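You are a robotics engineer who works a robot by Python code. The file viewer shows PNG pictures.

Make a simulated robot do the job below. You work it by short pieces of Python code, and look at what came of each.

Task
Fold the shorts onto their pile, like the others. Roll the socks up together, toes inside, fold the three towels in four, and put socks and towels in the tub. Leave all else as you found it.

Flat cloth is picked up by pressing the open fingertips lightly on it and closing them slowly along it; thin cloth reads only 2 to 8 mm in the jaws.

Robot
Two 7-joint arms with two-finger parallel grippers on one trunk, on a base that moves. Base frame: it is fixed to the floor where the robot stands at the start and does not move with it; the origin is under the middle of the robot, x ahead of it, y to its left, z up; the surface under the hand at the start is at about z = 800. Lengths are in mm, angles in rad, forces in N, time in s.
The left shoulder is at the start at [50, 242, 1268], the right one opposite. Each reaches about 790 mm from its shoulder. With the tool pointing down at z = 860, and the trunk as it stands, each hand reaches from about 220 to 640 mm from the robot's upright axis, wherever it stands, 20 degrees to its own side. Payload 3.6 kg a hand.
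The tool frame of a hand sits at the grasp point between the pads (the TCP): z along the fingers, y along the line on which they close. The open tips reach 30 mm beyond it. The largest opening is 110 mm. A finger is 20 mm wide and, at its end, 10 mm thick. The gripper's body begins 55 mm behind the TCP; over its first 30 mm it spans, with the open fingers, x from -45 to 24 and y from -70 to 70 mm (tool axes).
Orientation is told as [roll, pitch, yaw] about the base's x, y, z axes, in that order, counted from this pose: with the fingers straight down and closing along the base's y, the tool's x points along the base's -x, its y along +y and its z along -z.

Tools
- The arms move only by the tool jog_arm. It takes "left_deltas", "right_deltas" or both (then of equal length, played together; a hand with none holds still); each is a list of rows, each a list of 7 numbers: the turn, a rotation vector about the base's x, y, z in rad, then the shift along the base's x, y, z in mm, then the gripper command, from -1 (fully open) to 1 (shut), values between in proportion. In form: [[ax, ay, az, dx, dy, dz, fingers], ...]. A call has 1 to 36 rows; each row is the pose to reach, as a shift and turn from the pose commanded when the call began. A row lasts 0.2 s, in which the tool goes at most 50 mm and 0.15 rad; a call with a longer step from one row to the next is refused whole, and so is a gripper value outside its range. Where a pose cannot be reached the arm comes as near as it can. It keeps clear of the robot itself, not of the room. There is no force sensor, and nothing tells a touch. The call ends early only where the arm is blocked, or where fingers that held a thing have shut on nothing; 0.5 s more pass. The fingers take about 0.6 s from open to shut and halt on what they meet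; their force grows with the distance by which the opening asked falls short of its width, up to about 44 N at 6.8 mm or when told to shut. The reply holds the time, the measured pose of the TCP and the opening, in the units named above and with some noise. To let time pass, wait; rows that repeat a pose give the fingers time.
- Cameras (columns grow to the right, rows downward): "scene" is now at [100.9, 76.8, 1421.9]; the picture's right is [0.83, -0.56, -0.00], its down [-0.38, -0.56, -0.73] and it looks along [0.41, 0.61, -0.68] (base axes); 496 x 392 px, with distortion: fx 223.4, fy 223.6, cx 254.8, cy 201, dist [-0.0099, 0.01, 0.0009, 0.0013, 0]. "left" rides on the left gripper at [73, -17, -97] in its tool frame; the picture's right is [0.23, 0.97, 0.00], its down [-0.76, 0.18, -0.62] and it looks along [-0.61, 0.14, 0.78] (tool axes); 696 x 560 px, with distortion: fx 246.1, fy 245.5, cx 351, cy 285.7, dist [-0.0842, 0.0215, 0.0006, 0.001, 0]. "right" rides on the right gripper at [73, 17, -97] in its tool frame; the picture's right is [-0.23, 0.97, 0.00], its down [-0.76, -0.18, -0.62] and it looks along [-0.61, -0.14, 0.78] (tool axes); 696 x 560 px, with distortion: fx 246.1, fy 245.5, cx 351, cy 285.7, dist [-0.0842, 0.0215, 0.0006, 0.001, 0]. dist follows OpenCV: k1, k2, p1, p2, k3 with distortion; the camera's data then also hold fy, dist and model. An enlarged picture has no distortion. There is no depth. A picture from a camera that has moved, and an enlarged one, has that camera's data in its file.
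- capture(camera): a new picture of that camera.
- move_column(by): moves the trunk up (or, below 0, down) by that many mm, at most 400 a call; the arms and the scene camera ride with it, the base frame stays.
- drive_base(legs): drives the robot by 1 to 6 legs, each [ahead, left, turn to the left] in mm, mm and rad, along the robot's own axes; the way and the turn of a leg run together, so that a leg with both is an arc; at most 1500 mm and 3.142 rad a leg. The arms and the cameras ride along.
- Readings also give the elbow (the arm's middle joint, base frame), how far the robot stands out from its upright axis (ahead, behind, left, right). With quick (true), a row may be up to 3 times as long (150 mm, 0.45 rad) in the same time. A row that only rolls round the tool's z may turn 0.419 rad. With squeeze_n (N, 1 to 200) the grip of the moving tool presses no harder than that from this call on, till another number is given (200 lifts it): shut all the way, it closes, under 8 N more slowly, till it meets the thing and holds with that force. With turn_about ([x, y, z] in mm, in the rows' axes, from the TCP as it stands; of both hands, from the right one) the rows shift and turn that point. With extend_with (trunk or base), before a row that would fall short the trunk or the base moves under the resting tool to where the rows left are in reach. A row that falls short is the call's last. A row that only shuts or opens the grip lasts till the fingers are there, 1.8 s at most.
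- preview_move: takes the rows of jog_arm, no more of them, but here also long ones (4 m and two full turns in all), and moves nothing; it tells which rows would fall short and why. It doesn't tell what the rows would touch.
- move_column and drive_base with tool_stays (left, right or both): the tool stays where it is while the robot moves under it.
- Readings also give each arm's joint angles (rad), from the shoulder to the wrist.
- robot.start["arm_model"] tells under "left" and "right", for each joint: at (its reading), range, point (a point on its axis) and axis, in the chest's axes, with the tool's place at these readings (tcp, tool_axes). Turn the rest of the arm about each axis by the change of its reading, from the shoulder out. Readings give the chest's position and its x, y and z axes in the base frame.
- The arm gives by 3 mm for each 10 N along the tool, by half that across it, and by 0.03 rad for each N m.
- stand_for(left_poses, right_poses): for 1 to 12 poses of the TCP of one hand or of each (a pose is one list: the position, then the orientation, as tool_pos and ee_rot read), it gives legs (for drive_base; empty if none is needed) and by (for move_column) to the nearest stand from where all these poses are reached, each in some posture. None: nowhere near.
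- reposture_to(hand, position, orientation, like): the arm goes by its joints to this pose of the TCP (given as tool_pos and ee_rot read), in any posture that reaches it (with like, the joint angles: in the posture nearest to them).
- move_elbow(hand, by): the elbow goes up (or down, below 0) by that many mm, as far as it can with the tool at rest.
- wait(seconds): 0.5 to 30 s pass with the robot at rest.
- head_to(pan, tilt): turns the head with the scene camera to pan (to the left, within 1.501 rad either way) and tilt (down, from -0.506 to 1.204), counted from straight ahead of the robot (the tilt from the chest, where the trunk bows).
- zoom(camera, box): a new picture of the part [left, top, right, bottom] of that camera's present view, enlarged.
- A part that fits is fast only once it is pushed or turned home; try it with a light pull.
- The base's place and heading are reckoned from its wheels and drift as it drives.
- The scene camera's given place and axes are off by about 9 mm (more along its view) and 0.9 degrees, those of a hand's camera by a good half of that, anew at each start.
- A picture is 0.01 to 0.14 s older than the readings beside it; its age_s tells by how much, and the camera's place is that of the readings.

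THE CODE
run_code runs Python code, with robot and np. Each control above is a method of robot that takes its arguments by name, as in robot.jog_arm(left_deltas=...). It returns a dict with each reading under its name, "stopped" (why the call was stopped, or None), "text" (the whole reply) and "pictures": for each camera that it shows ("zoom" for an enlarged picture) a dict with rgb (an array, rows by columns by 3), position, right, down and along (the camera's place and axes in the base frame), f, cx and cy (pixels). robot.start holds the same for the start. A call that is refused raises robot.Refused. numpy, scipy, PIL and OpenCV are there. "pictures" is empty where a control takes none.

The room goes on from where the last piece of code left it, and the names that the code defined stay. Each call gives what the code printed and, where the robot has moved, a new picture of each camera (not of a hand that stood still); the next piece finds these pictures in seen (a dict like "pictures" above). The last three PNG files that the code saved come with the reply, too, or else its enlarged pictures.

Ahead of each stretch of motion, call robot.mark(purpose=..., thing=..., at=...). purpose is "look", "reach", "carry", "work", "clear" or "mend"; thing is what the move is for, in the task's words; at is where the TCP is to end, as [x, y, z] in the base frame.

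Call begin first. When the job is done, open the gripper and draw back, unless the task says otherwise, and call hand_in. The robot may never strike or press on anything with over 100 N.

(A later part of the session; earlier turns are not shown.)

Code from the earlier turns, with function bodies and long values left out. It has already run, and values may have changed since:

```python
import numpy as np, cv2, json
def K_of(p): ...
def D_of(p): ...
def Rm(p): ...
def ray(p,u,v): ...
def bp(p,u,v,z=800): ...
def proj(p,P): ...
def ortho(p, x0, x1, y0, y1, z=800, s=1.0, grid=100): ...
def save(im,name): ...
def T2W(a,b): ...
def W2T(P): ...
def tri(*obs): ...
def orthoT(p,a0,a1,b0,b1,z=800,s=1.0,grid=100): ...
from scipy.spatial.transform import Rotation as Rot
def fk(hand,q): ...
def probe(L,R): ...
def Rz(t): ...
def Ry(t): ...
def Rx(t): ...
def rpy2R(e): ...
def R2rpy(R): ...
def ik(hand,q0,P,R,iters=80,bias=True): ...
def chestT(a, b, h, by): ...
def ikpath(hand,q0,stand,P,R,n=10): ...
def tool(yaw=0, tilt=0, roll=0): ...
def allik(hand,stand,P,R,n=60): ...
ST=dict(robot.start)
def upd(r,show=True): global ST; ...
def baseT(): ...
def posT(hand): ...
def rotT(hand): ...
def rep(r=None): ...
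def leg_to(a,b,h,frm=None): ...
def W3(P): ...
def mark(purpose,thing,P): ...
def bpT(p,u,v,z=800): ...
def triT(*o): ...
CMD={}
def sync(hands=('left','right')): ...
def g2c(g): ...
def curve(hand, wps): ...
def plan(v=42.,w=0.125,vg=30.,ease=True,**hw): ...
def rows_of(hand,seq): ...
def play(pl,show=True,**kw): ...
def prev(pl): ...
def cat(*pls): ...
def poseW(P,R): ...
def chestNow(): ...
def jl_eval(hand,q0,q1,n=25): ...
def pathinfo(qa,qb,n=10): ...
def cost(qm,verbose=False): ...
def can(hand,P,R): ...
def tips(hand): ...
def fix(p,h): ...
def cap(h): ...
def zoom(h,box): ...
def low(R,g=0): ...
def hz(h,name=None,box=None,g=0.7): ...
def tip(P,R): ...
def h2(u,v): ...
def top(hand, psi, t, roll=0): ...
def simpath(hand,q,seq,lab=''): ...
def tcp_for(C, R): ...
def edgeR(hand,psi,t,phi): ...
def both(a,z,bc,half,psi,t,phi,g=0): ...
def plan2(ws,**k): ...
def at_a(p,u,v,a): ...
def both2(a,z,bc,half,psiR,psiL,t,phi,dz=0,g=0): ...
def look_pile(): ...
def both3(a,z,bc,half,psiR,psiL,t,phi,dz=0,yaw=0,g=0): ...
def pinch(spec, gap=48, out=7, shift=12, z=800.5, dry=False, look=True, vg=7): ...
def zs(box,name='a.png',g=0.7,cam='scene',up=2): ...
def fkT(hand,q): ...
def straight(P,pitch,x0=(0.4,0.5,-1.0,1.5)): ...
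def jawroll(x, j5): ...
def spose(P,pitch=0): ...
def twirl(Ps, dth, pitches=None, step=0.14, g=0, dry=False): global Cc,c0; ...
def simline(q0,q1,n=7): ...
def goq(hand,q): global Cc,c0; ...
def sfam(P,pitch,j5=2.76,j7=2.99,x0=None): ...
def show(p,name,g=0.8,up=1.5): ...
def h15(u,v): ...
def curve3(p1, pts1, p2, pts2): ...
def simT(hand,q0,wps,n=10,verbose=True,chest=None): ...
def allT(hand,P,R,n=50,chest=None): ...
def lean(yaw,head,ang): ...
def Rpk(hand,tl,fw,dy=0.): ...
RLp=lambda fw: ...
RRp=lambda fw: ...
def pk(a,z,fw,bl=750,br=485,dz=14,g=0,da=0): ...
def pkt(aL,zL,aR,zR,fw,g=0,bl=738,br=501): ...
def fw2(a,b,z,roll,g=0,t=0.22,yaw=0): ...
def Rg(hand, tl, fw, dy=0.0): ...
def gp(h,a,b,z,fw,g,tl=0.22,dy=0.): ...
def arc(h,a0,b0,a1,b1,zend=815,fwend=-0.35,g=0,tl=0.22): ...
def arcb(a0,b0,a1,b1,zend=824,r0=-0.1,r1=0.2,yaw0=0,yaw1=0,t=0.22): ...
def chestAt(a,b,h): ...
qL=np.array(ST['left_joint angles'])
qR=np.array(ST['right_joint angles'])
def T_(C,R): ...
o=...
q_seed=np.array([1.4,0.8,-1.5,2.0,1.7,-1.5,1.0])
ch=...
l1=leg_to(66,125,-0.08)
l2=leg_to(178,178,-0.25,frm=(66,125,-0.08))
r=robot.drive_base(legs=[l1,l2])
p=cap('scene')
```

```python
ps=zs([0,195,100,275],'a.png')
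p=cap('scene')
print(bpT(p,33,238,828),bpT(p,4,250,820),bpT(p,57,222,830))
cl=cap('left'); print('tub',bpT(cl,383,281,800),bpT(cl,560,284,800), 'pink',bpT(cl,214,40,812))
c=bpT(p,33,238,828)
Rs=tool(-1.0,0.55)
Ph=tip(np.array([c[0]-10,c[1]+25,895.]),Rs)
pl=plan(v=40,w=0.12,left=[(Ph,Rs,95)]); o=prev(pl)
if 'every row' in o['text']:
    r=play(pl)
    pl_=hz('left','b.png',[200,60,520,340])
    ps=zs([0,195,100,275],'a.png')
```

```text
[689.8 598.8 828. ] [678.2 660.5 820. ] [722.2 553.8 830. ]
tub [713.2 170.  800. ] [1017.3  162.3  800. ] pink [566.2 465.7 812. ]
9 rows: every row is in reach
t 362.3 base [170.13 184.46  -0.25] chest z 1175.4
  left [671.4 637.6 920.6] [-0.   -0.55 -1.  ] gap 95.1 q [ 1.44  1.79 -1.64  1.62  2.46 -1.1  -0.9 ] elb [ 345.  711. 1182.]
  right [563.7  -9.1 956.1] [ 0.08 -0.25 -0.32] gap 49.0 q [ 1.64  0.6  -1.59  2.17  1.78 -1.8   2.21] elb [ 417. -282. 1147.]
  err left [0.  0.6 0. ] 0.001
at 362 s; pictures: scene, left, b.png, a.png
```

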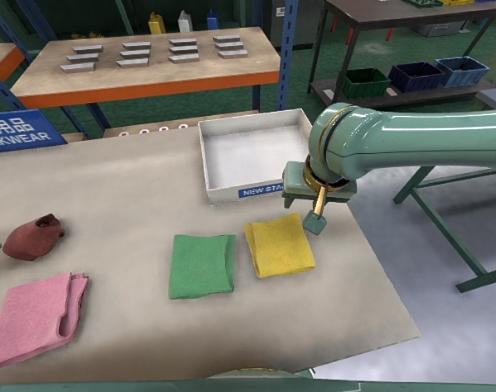

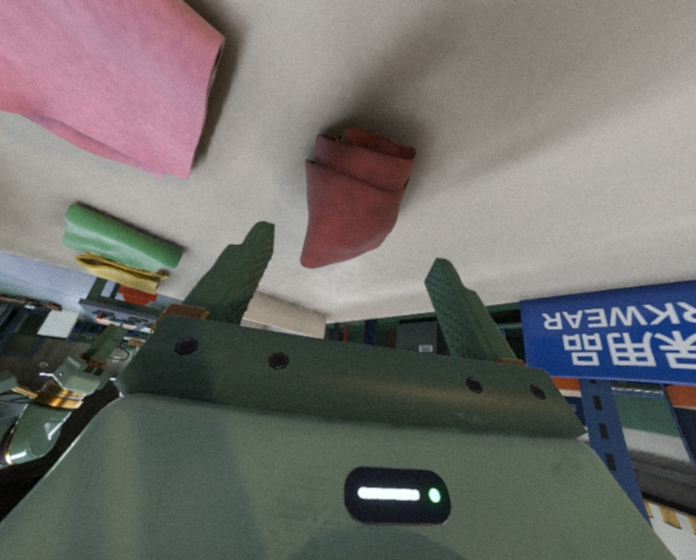

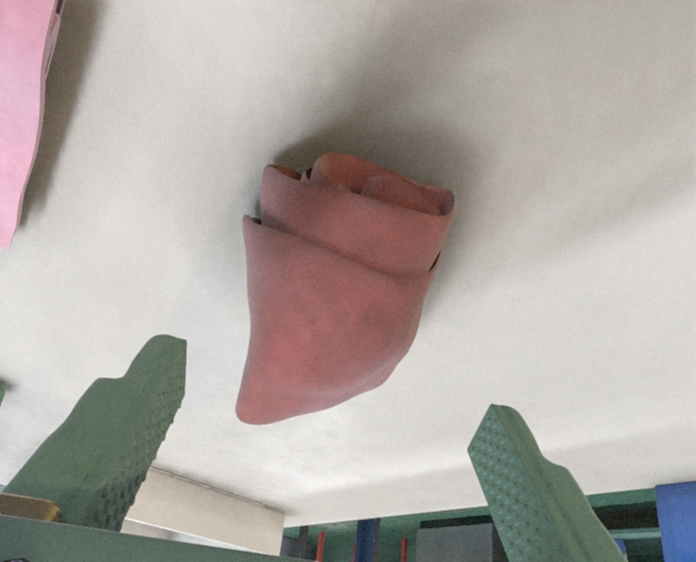

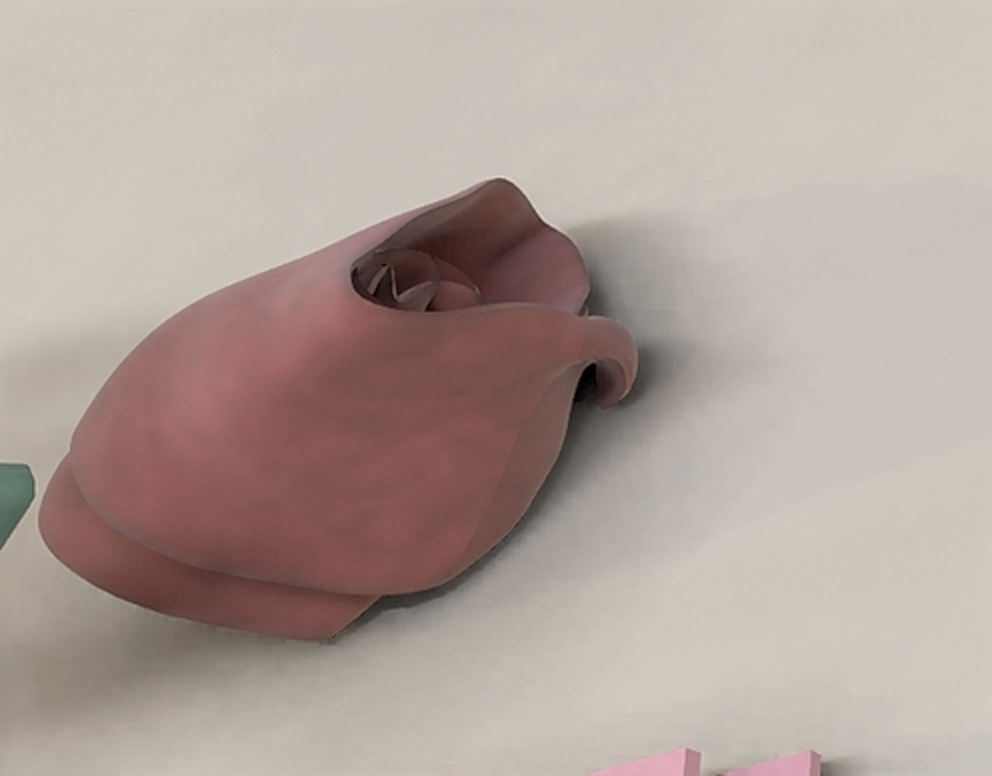

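```python
ax=np.array([np.cos(-1.0),np.sin(-1.0)]); dd=np.array([-ax[1],ax[0]])
pts={}
for nm,uv,z in (('nearL',(262,180),820),('nearR',(453,205),820),('nearbot',(335,153),803),('midL',(247,290),828),('midR',(422,305),828),('farL',(238,410),835),('farR',(385,382),835),('neartop',(360,200),842)):
    P=bpT(pl_,*uv,z); pts[nm]=P; print(nm,np.round(P),'s %.0f d %.0f'%(P[:2]@ax,P[:2]@dd))
print('scene top',bpT(ps,*h2(352,275),862),bpT(ps,*h2(500,180),840),bpT(ps,*h2(635,350),820),bpT(ps,*h2(330,638),805))
print(ax,dd)
```

```text
nearL [645. 610. 820.] s -165 d 872
nearR [696. 654. 820.] s -174 d 939
nearbot [662. 626. 803.] s -169 d 896
midL [670. 567. 828.] s -115 d 870
midR [724. 621. 828.] s -131 d 945
farL [729. 470. 835.] s -1 d 867
farR [756. 574. 835.] s -74 d 947
neartop [661. 645. 842.] s -185 d 905
scene top [704.2 572.9 862. ] [744.3 566.  840. ] [697.5 536.6 820. ] [641.7 601.2 805. ]
[ 0.54030231 -0.84147098] [0.84147098 0.54030231]
at 362 s; pictures: none, as the robot has not moved
```

```python
Cr=np.r_[-127*ax+907*dd,804.]
Pg=tcp_for(Cr,Rs); print(Cr,Pg)
pl=plan(v=20,w=0.08,left=[(Pg+np.r_[-12*ax,45],Rs,100),(Pg,Rs,100)]); o=prev(pl)
mark('reach','socks',Pg)
r=play(pl)
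pl_=hz('left','b.png',[200,100,520,360])
```

```text
[694.59579038 596.92100649 804.        ] [690.72972658 602.94204412 834.80260795]
6 rows: every row is in reach
t 364.0 base [170.13 184.46  -0.25] chest z 1175.4
  left [690.7 603.4 834.6] [-0.   -0.55 -1.  ] gap 100.0 q [ 1.33  1.6  -1.78  1.54  2.47 -0.79 -1.08] elb [ 398.  700. 1160.]
  right [563.6  -9.2 956.1] [ 0.08 -0.25 -0.32] gap 49.0 q [ 1.64  0.6  -1.59  2.17  1.78 -1.8   2.21] elb [ 417. -282. 1147.]
  err left [-0.   0.4 -0.2] 0.003
at 364 s; pictures: scene, left, b.png
```

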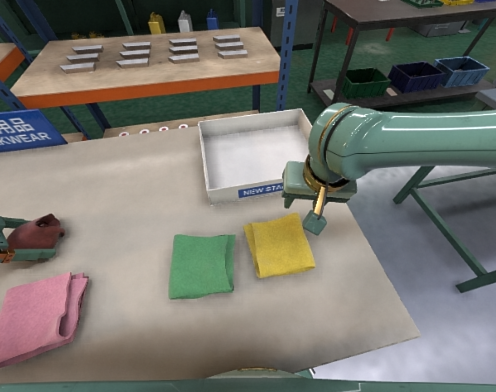

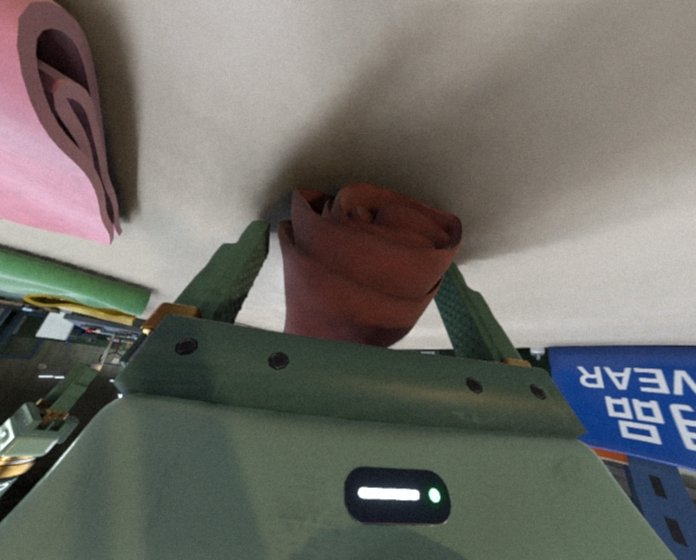

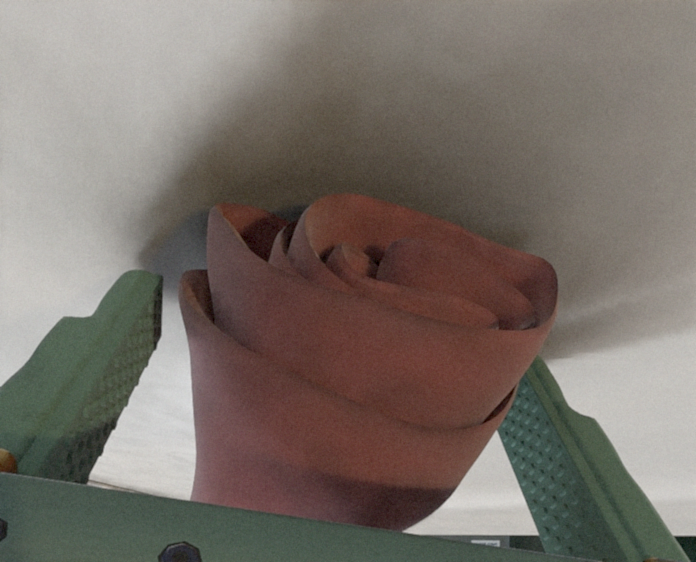

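```python
pl=plan(vg=12,ease=False,left=[(Pg,Rs,0)])
r=play(pl,squeeze_n=4)
print(r['stopped'])
pl_=hz('left','b.png',[200,100,520,360])
ps=zs([0,195,100,275],'a.png')
```

```text
t 370.0 base [170.13 184.46  -0.25] chest z 1175.4
  left [691.  603.5 835.1] [ 0.   -0.55 -1.  ] gap 30.2 q [ 1.33  1.6  -1.77  1.54  2.46 -0.79 -1.08] elb [ 397.  701. 1160.]
  right [563.5  -9.2 956.1] [ 0.08 -0.25 -0.32] gap 49.0 q [ 1.64  0.6  -1.59  2.17  1.78 -1.8   2.21] elb [ 417. -282. 1147.]
  err left [0.2 0.6 0.3] 0.003
None
at 371 s; pictures: scene, left, b.png, a.png
```

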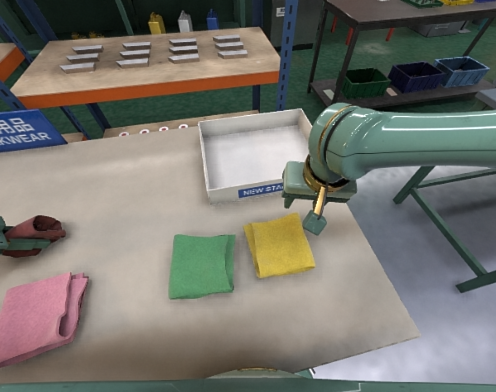

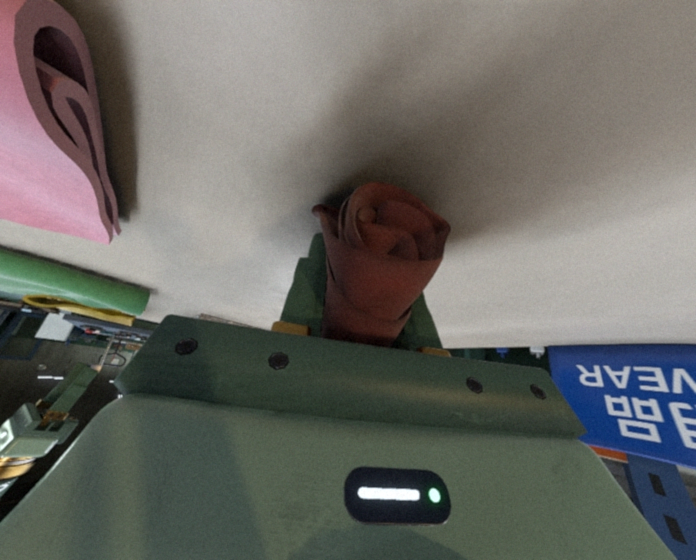

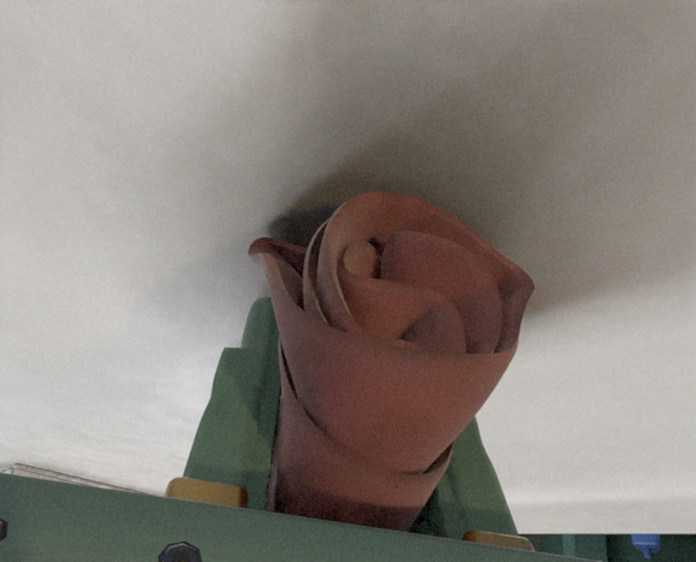

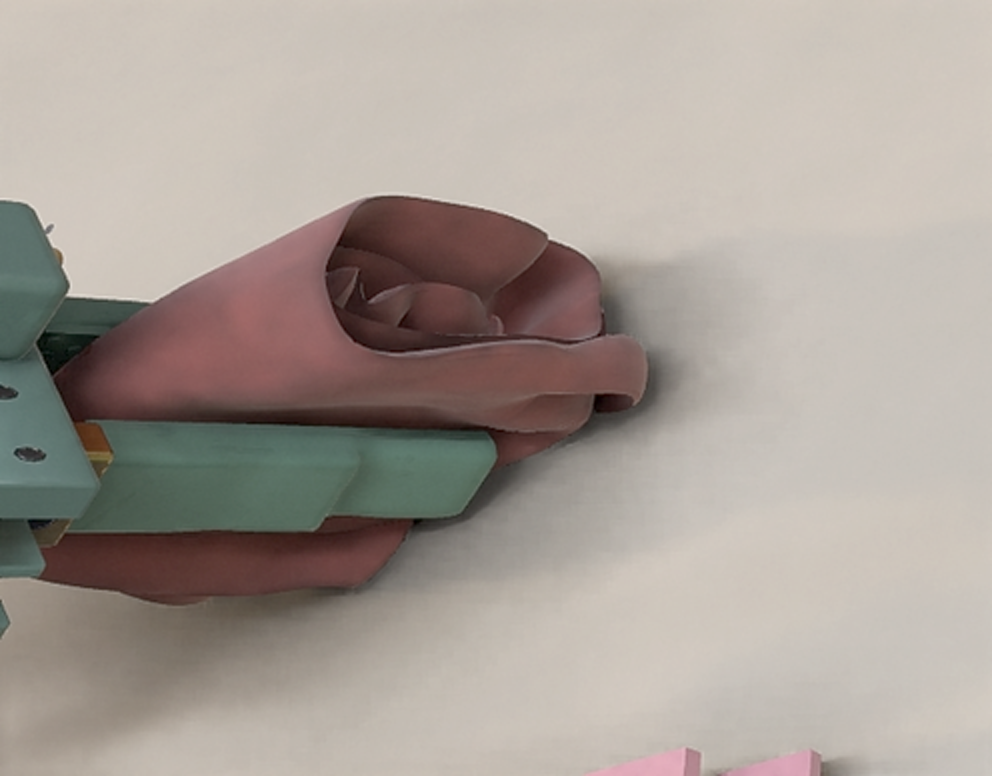

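```python
pt=zs([185,100,335,215],'a.png')
cr=cap('right'); print('right cam: NL outer',bpT(cr,538,173,800),'rim NL',bpT(cr,581,205,872))
p=cap('scene'); print('scene rim FL',bpT(p,198.5,122,872),'NL',bpT(p,207,190,872),'FR',bpT(p,301,109,872),'floor FL',bpT(p,204.5,139,803),'outer NL',bpT(p,211,205,800))
print(ST['left_finger_gap'])
```

```text
right cam: NL outer [709.6 181.5 800. ] rim NL [700.7 177.8 872. ]
scene rim FL [984.  170.3 872. ] NL [697.4 177.1 872. ] FR [ 972.5 -176.8  872. ] floor FL [983.5 163.5 803. ] outer NL [702. 178. 800.]
30.2
at 374 s; pictures: a.png
```

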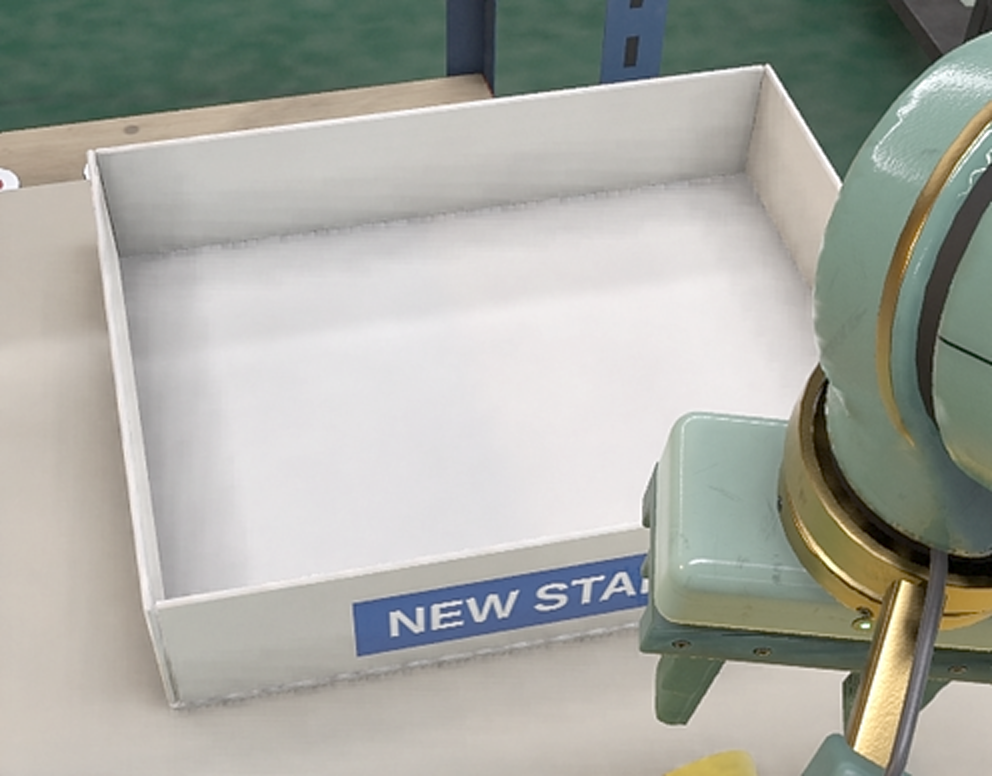

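```python
def Rroll(psi,t,rho):
    axv=np.array([np.cos(psi),np.sin(psi),0]); return Rot.from_rotvec(axv*rho).as_matrix()@tool(psi,t)
print(np.round(Rroll(0,0,0.3)[:,1],2))
def handpts(hand,P,R,gap):
    s=-1 if hand=='left' else 1; L=[]
    for x in (-45,24):
        for y in np.linspace(-70,70,8):
            for z in (-55,-70,-85,-100): L.append((x,y,z))
    for dx in (-18,18):
        for dy in (-18,18):
            for dz in (-18,18): L.append((73+dx,17*s+dy,-100+dz))
    for sy in (-1,1):
        for x in (-10,10):
            for z in (30,0,-30,-55): L.append((x,sy*(gap/2+(10 if z>0 else 16)),z))
    return np.array(P)+np.array(L,float)@R.T
def tubclear(pts):
    a,b,z=pts.T
    bl=170-(a-708)*0.028; br=-172-(a-708)*0.028
    ins=np.minimum.reduce([a-710,988-a,bl-b,b-br])      # >0 inside
    d=np.where(ins>0,ins,np.maximum(0,-ins-8))
    return np.hypot(d,np.maximum(0,z-872)).min()
chN=chestNow(); res=[]
qs=np.array([1.35,0.1,-1.25,0.7,1.3,-1.0,0.4])
for psi in (-0.6,-0.8,-1.0,-1.2):
  for t in (0.45,0.55,0.65):
    for rho in (0.3,0.45,0.6):
      R=Rroll(psi,t,rho); best=None
      for b in (70,85,100,115):
        for a in (940,925,910,895,880):
          P=tip(np.array([a,b,806+25*np.sin(rho)+10*np.sin(t)]),R)
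          cl_=tubclear(handpts('left',P,R,40))
          if cl_<10: continue
          q,ep,er,_=ik('left',qs,chN[0].T@(P-chN[1]),chN[0].T@R,iters=40)
          if ep<1 and er<0.01 and q[3]>0.35:
              if best is None or a>best[0]: best=(a,b,round(cl_),round(q[3],2))
              break
      print(psi,t,rho,best)
```

```text
[0.   0.96 0.3 ]
-0.6 0.45 0.3 (895, 70, 38, np.float64(0.4))
-0.6 0.45 0.45 (910, 100, 16, np.float64(0.46))
-0.6 0.45 0.6 (895, 85, 21, np.float64(0.44))
-0.6 0.55 0.3 (925, 85, 16, np.float64(0.38))
-0.6 0.55 0.45 (910, 70, 35, np.float64(0.45))
-0.6 0.55 0.6 (925, 100, 12, np.float64(0.47))
-0.6 0.65 0.3 (925, 70, 22, np.float64(0.53))
-0.6 0.65 0.45 (940, 85, 14, np.float64(0.4))
-0.6 0.65 0.6 (925, 70, 33, np.float64(0.42))
-0.8 0.45 0.3 (895, 70, 17, np.float64(0.59))
-0.8 0.45 0.45 (910, 70, 22, np.float64(0.42))
-0.8 0.45 0.6 (910, 70, 28, np.float64(0.45))
-0.8 0.55 0.3 None
-0.8 0.55 0.45 (925, 70, 13, np.float64(0.48))
-0.8 0.55 0.6 (925, 70, 18, np.float64(0.51))
-0.8 0.65 0.3 None
-0.8 0.65 0.45 None
-0.8 0.65 0.6 None
-1.0 0.45 0.3 None
-1.0 0.45 0.45 None
-1.0 0.45 0.6 None
-1.0 0.55 0.3 None
-1.0 0.55 0.45 (940, 100, 11, np.float64(0.62))
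-1.0 0.55 0.6 None
-1.0 0.65 0.3 None
-1.0 0.65 0.45 None
-1.0 0.65 0.6 None
-1.2 0.45 0.3 (910, 85, 13, np.float64(0.53))
-1.2 0.45 0.45 (925, 85, 11, np.float64(0.59))
-1.2 0.45 0.6 None
-1.2 0.55 0.3 None
-1.2 0.55 0.45 None
-1.2 0.55 0.6 None
-1.2 0.65 0.3 None
-1.2 0.65 0.45 None
-1.2 0.65 0.6 None
at 374 s; pictures: none, as the robot has not moved
```

```python
def handpts(hand,P,R,gap):
    s=-1 if hand=='left' else 1; L=[]
    for x in (-45,-10,24):
        for y in np.linspace(-70,70,15):
            for z in (-55,-70,-85,-100): L.append((x,y,z))
    for dx in np.linspace(-18,18,5):
        for dy in np.linspace(-18,18,5):
            for dz in np.linspace(-18,18,5): L.append((73+dx,17*s+dy,-100+dz))
    for sy in (-1,1):
        for x in (-10,10):
            for z in (30,15,0,-15,-30,-55): L.append((x,sy*(gap/2+(10 if z>0 else 16)),z))
    return np.array(P)+np.array(L,float)@R.T
chN=chestAt(188,180,-0.45)
for psi in (-0.7,-0.85,-1.0,-1.15):
  for t in (0.45,0.55):
    for rho in (0.45,0.6):
      R=Rroll(psi,t,rho); out=[]
      for b in (10,30,50,70):
        for a in (955,945,935,925):
          P=tip(np.array([a,b,806+25*np.sin(rho)+10*np.sin(t)]),R)
          cl_=tubclear(handpts('left',P,R,40))
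          if cl_<10: continue
          q,ep,er,_=ik('left',qs,chN[0].T@(P-chN[1]),chN[0].T@R,iters=40)
          if ep<1 and er<0.01 and q[3]>0.4:
              out.append((a,b,round(cl_),round(float(q[3]),2))); break
      print(psi,t,rho,out)
```

```text
-0.7 0.45 0.45 [(935, 10, 30, 0.52), (945, 30, 20, 0.6), (945, 50, 20, 0.76), (945, 70, 20, 0.87)]
-0.7 0.45 0.6 [(935, 10, 32, 0.44), (945, 30, 22, 0.56), (955, 50, 12, 0.63), (955, 70, 12, 0.78)]
-0.7 0.55 0.45 [(955, 10, 11, 0.54), (955, 30, 11, 0.71), (955, 50, 11, 0.84), (955, 70, 11, 0.94)]
-0.7 0.55 0.6 [(955, 10, 12, 0.48), (955, 30, 12, 0.68), (955, 50, 12, 0.82), (955, 70, 12, 0.93)]
-0.85 0.45 0.45 [(945, 10, 18, 0.59), (945, 30, 18, 0.74), (945, 50, 18, 0.86), (945, 70, 16, 0.96)]
-0.85 0.45 0.6 [(955, 10, 10, 0.45), (955, 30, 10, 0.66), (955, 50, 10, 0.81), (955, 70, 10, 0.92)]
-0.85 0.55 0.45 [(945, 10, 19, 0.78), (945, 30, 19, 0.9), (945, 50, 19, 0.99)]
-0.85 0.55 0.6 [(955, 10, 11, 0.7), (955, 30, 11, 0.84), (955, 50, 11, 0.94), (955, 70, 11, 1.03)]
-1.0 0.45 0.45 [(945, 10, 17, 0.7), (945, 30, 17, 0.83), (945, 50, 17, 0.93)]
-1.0 0.45 0.6 [(945, 10, 19, 0.76), (945, 30, 19, 0.89), (945, 50, 19, 0.98)]
-1.0 0.55 0.45 [(945, 10, 18, 0.85), (945, 30, 18, 0.95), (945, 50, 10, 1.03)]
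-1.0 0.55 0.6 [(955, 10, 10, 0.82), (955, 30, 10, 0.93), (955, 50, 10, 1.02)]
-1.15 0.45 0.45 [(945, 10, 16, 0.76), (945, 30, 16, 0.87)]
-1.15 0.45 0.6 [(945, 10, 19, 0.86), (945, 30, 19, 0.96), (945, 50, 11, 1.05)]
-1.15 0.55 0.45 [(945, 10, 17, 0.87), (945, 30, 16, 0.96)]
-1.15 0.55 0.6 [(945, 10, 20, 0.95), (945, 30, 18, 1.04)]
at 374 s; pictures: none, as the robot has not moved
```

```python
wl=[(Pg+[0,0,35],Rs,0),(Pg+[15,-70,115],Rs,0)]
pl=plan(v=22,w=0.08,left=wl); o=prev(pl)
mark('carry','socks',[930,15,850])
r=play(pl); print(r['stopped'])
pl_=hz('left','b.png',[200,100,520,360])
ps=zs([0,150,130,260],'a.png')
```

```text
8 rows: every row is in reach
t 378.0 base [170.13 184.46  -0.25] chest z 1175.4
  left [705.4 533.1 949.7] [ 0.   -0.55 -1.  ] gap 24.1 q [ 1.4   1.67 -1.46  1.84  2.2  -1.07 -0.45] elb [ 383.  705. 1176.]
  right [563.6  -9.  956.1] [ 0.08 -0.25 -0.32] gap 49.0 q [ 1.64  0.6  -1.59  2.17  1.78 -1.8   2.21] elb [ 417. -282. 1147.]
  err left [-0.4  0.1 -0.1] 0.004
None
at 379 s; pictures: scene, left, b.png, a.png
```

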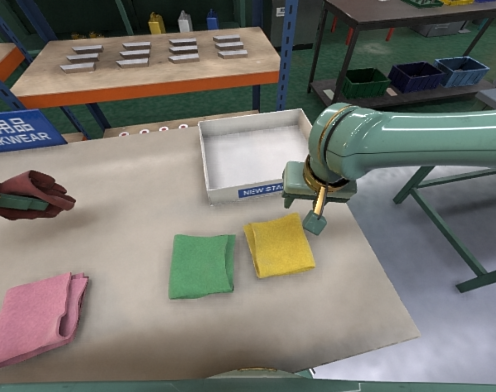

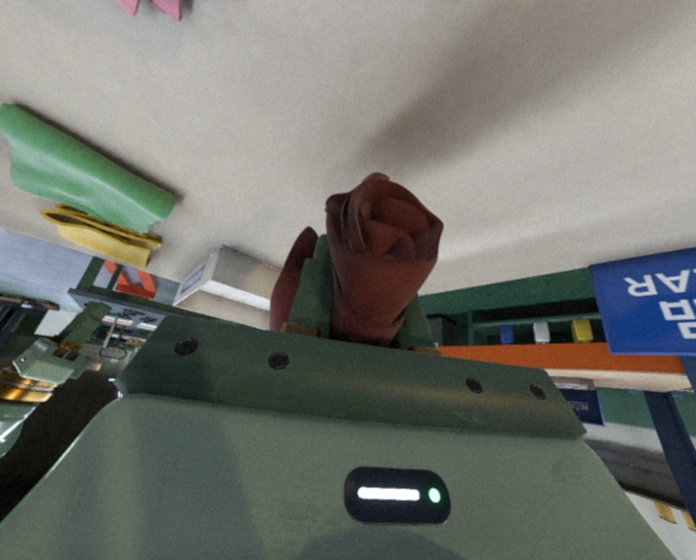

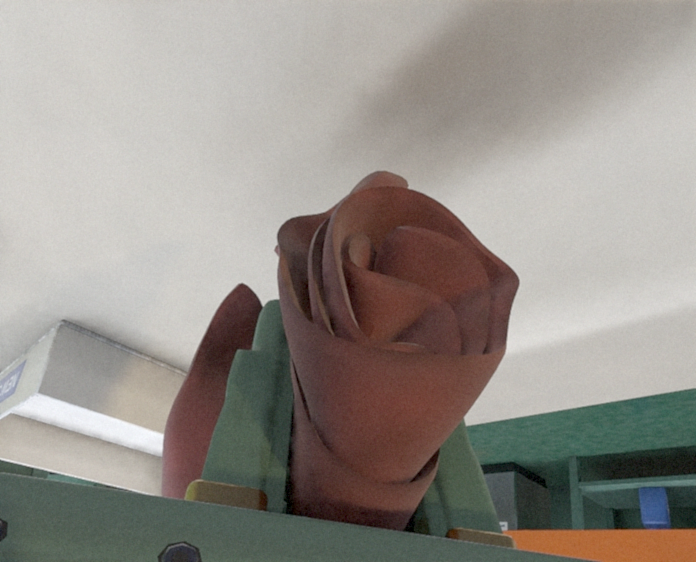

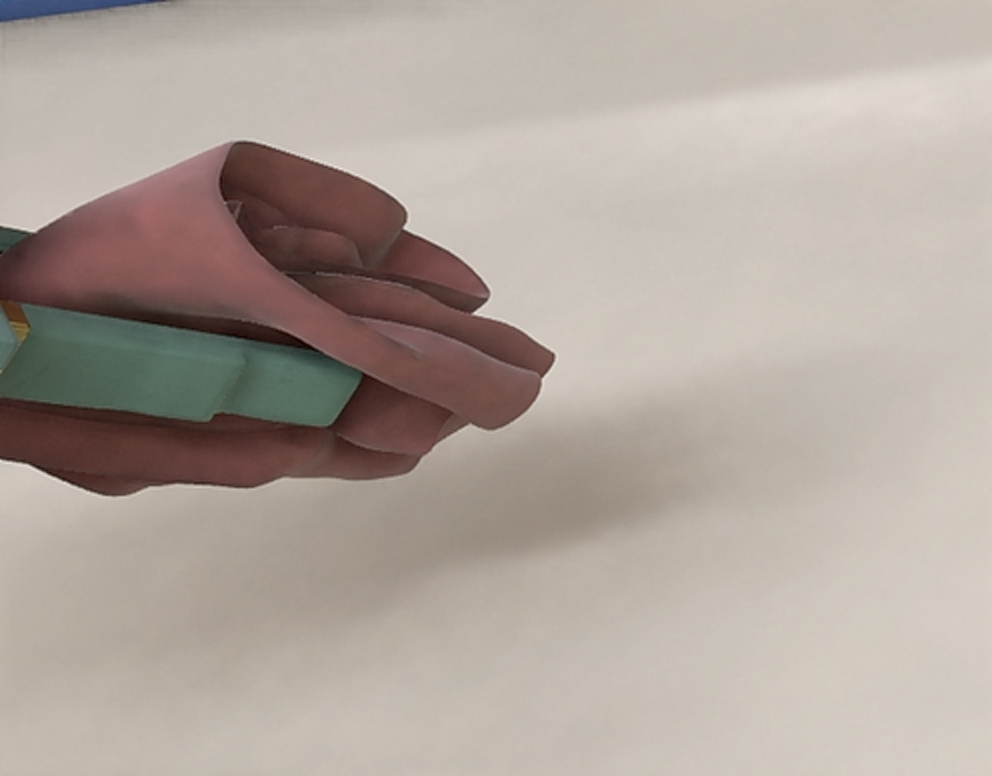

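```python
lg=leg_to(186,182,-0.44); print(lg)
r=robot.drive_base(legs=[lg]); upd(r); sync(); print(r['stopped'])
p=cap('scene'); print('scene check'); show(p,'a.png',up=2)
```

```text
[15.79541251799023, 3.053316810392012, -0.19000000000000003]
t 380.6 base [190.71 181.06  -0.44] chest z 1175.5
  left [777.7 423.3 949.8] [ 0.   -0.55 -1.19] gap 24.1 q [ 1.4   1.67 -1.46  1.84  2.2  -1.07 -0.45] elb [ 493.  652. 1176.]
  right [534.6 -82.1 956.5] [ 0.08 -0.25 -0.51] gap 49.0 q [ 1.64  0.6  -1.59  2.17  1.78 -1.8   2.21] elb [ 338. -323. 1147.]
None
scene check
at 381 s; pictures: scene, right, left, a.png
```

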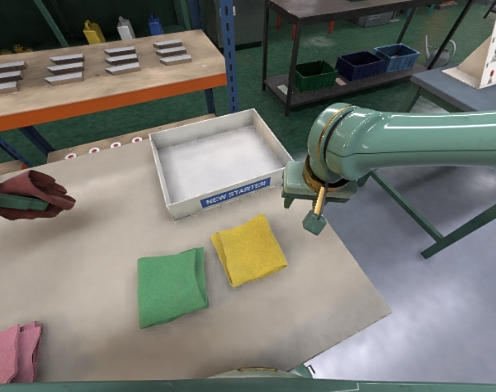

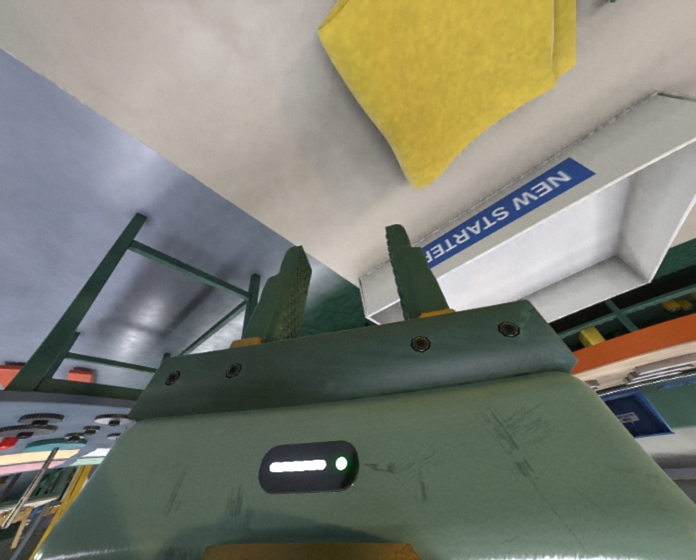

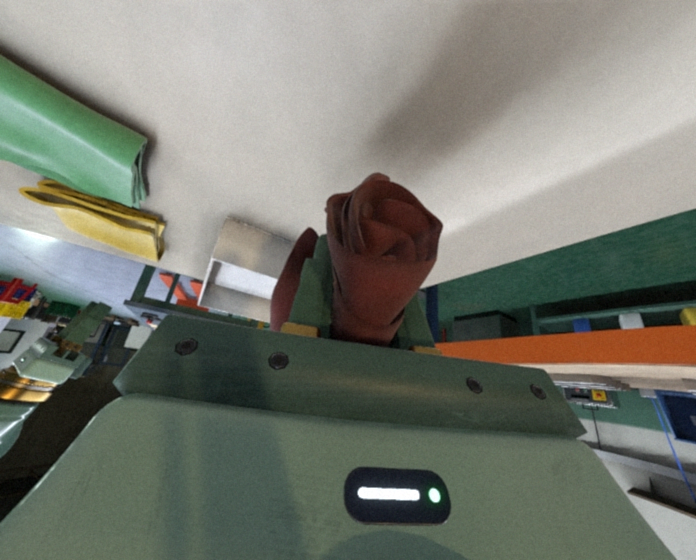

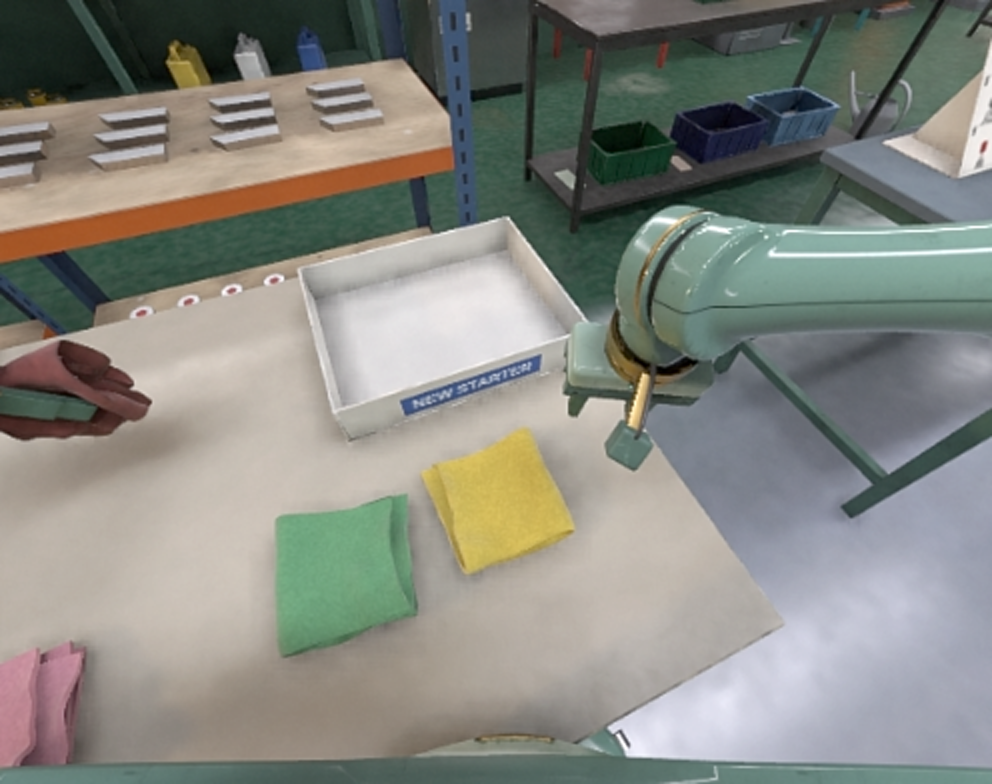

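```python
cr=cap('right')
print('rim FL',bpT(p,150,134.5,872),'NL',bpT(p,167,205,872),'FR',bpT(p,254,109,872),'| right cam NL',bpT(cr,657,93,800),'floor FL',bpT(cr,617,255,803),'NR',bpT(cr,360,277,800))
def rp(a,b,z,rho,g=0,psi=-1.15,t=0.55):
    R=Rroll(psi,t,rho); return (tip(np.array([a,b,z],float),R),R,g)
wl=[rp(880,200,930,0.05),rp(932,30,915,0.2),rp(940,15,852,0.35)]
pl=plan(v=34,w=0.1,left=wl); o=prev(pl)
print([round(tubclear(handpts('left',x[0],x[1],26))) for x in pl['left']])
if 'every row' in o['text']:
    mark('carry','socks',wl[-1][0])
    r=play(pl); print(r['stopped'])
    pl_=hz('left','b.png',[200,100,520,360])
    ps=zs([150,100,270,200],'a.png')
```

```text
rim FL [984.2 166.5 872. ] NL [698.7 175.1 872. ] FR [ 972.1 -179.6  872. ] | right cam NL [708.8 180.2 800. ] floor FL [1007.8  173.   803. ] NR [ 698.6 -175.4  800. ]
16 rows: every row is in reach
[209, 183, 157, 132, 107, 85, 68, 53, 51, 56, 71, 70, 60, 43, 28, 26]
t 387.3 base [190.68 180.96  -0.44] chest z 1176.0
  left [925.9  25.3 875.3] [ 0.41 -0.51 -1.36] gap 20.9 q [ 1.47  0.34 -1.57  0.9   1.35 -0.89  0.14] elb [ 659.  315. 1095.]
  right [534.9 -82.8 956.1] [ 0.08 -0.25 -0.51] gap 49.0 q [ 1.64  0.6  -1.59  2.17  1.78 -1.8   2.21] elb [ 338. -323. 1147.]
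  err left [ 0.3 -0.5 -0.7] 0.004
None
at 388 s; pictures: scene, left, b.png, a.png
```

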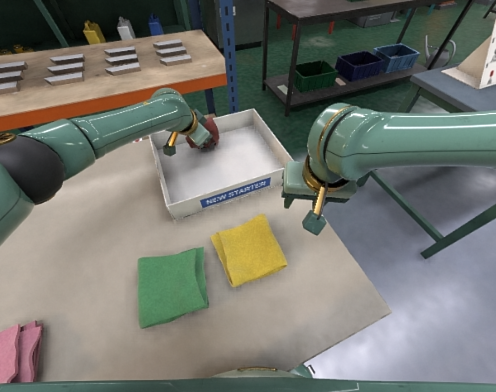

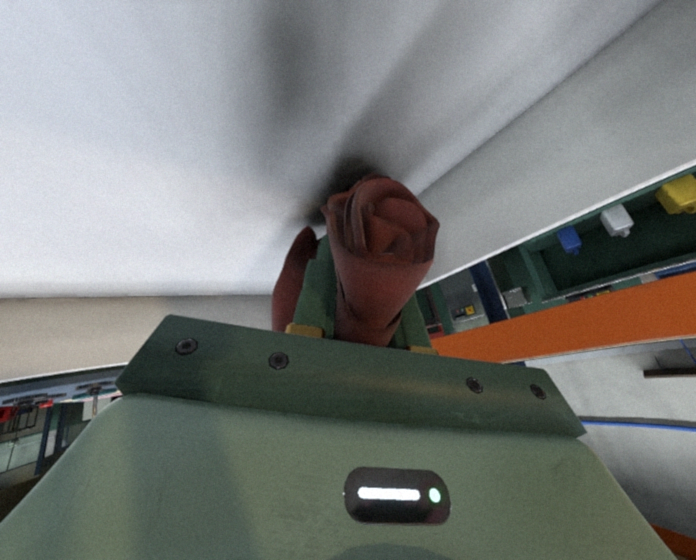

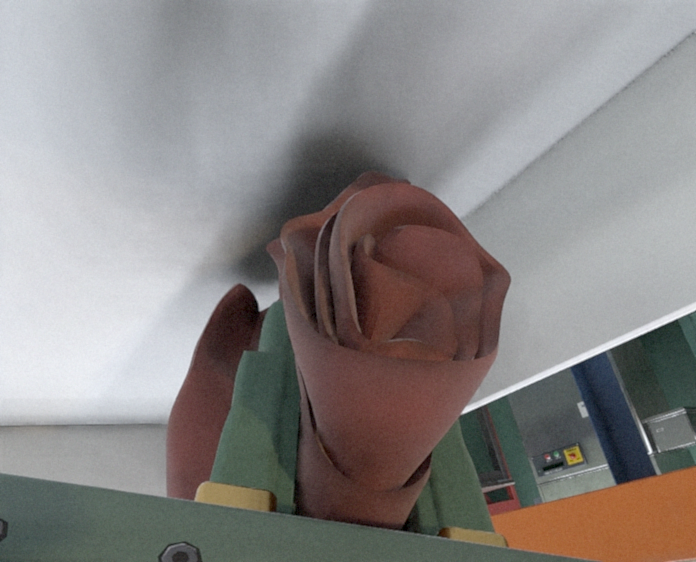

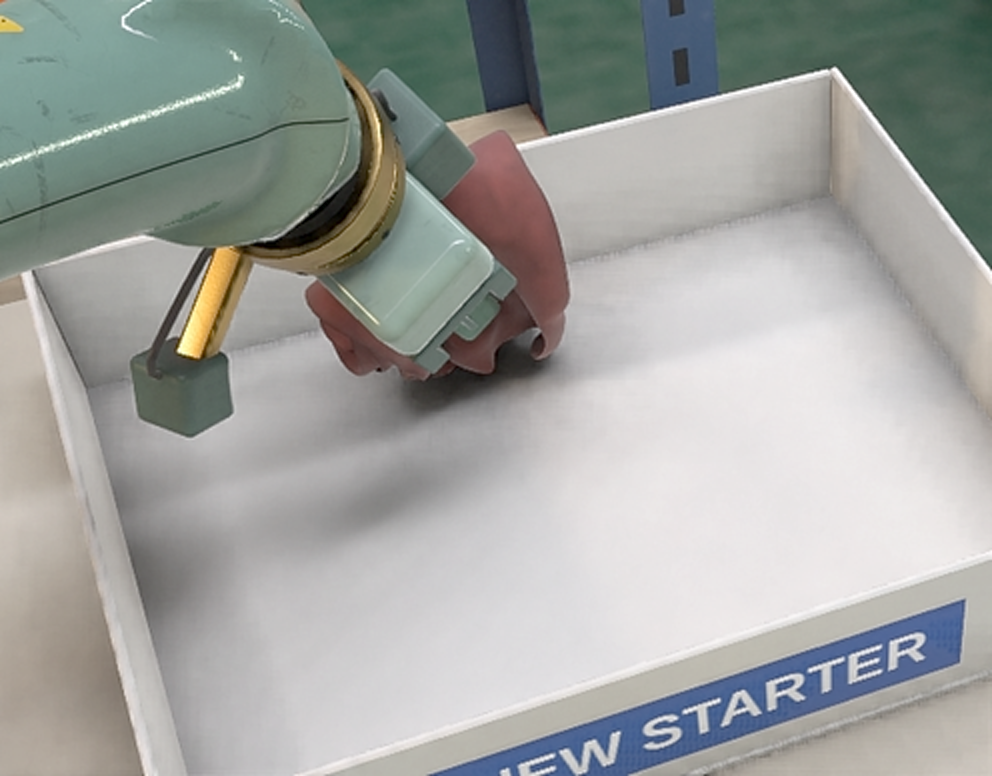

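```python
w1,w2=bpT(pl_,465,218,803),bpT(pl_,690,35,803); print(w1,w2)
aw=min(w1[0],w2[0]); print(aw)
ddv=np.array([np.sin(1.15),np.cos(1.15)])
a1=min(954,aw-42)
wl=[rp(a1,21,843,0.4),rp(a1-10*ddv[0],21-10*ddv[1],831,0.5),rp(a1-18*ddv[0],21-18*ddv[1],822,0.62)]
pl=plan(v=7,w=0.05,left=wl); o=prev(pl)
print([round(tubclear(handpts('left',x[0],x[1],26))) for x in pl['left']], handpts('left',*wl[-1][:2],22)[:,2].min())
if 'every row' in o['text']:
    r=play(pl); print(r['stopped'])
    pl_=hz('left','b.png',[200,100,520,360])
    ps=zs([150,100,270,200],'a.png')
```

```text
[1004.2   29.5  803. ] [1005.4  105.4  803. ]
1004.2
9 rows: every row is in reach
[23, 17, 13, 15, 20, 24, 27, 31, 33] 805.5442228767236
t 389.7 base [190.68 180.96  -0.44] chest z 1176.1
  left [917.5  21.2 843.9] [ 0.7  -0.44 -1.49] gap 20.9 q [ 1.41  0.31 -1.67  0.98  0.85 -0.89  0.51] elb [ 652.  308. 1074.]
  right [534.6 -82.6 956.3] [ 0.08 -0.25 -0.51] gap 49.0 q [ 1.64  0.6  -1.59  2.17  1.78 -1.8   2.21] elb [ 338. -322. 1147.]
  err left [-0.1 -0.7  1.1] 0.005
None
at 390 s; pictures: scene, left, b.png, a.png
```

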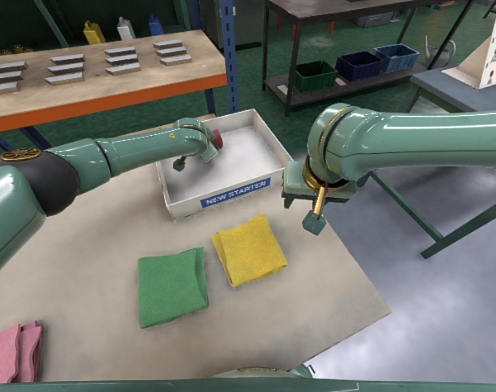

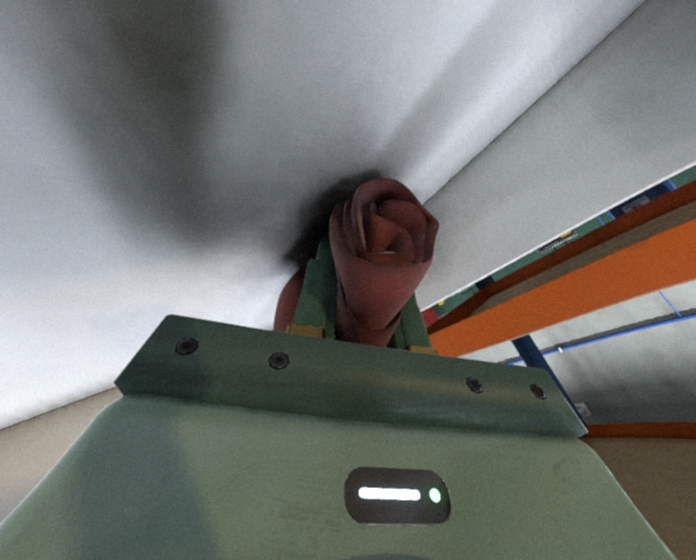

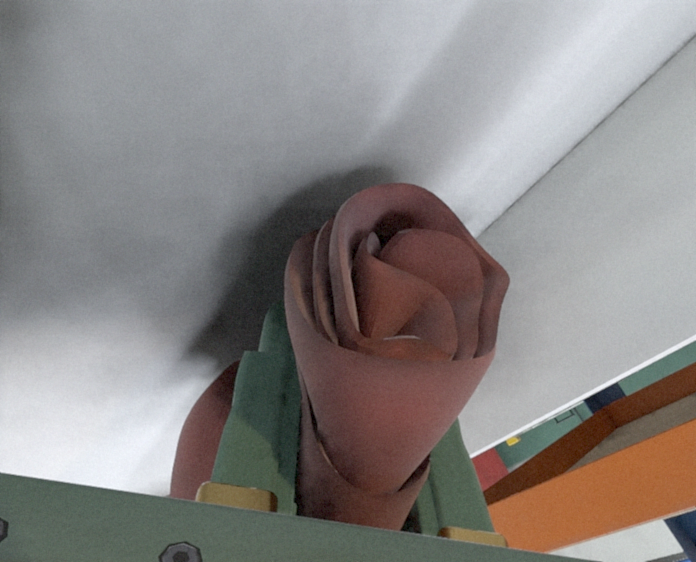

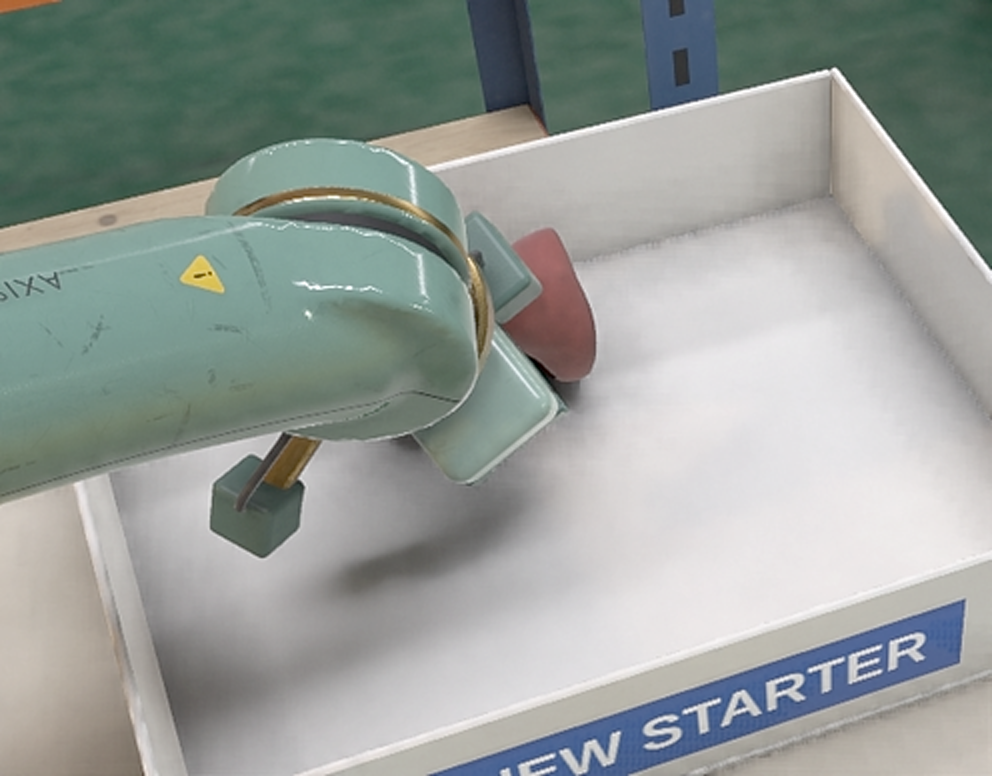

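```python
P0,R0,_=CMD['left']; yv=R0[:,1]; axv=np.array([np.cos(-1.15),np.sin(-1.15),0]); d3=np.r_[ddv,0]
def op(g,lat,back,up=0): return (P0+yv*(g-21)/2-d3*lat-axv*back+[0,0,up],R0,g)
CMD['left'][2]=21.
wl=[op(45,2,0,1),op(76,18,10,2)]
pl=plan(v=10,vg=10,ease=False,left=wl); o=prev(pl)
print([round(tubclear(handpts('left',*x))) for x in pl['left']],[round(handpts('left',*x)[:,2].min()) for x in pl['left']])
mark('clear','socks',wl[-1][0])
r=play(pl,squeeze_n=200); print(r['stopped'])
pl_=hz('left','b.png',[200,100,520,360])
ps=zs([150,100,270,200],'a.png')
```

```text
6 rows: every row is in reach
[27, 21, 17, 15, 14, 14] [806, 807, 807, 807, 808, 808]
t 392.3 base [190.71 181.06  -0.44] chest z 1175.7
  left [917.5  32.6 860.8] [ 0.7  -0.44 -1.49] gap 76.0 q [ 1.45  0.38 -1.69  1.08  0.88 -0.92  0.53] elb [ 659.  326. 1086.]
  right [534.8 -82.6 956.3] [ 0.08 -0.25 -0.51] gap 49.0 q [ 1.64  0.6  -1.59  2.17  1.78 -1.8   2.21] elb [ 338. -322. 1147.]
  err left [ 0.  -0.2  0. ] 1.524
None
at 393 s; pictures: scene, left, b.png, a.png
```

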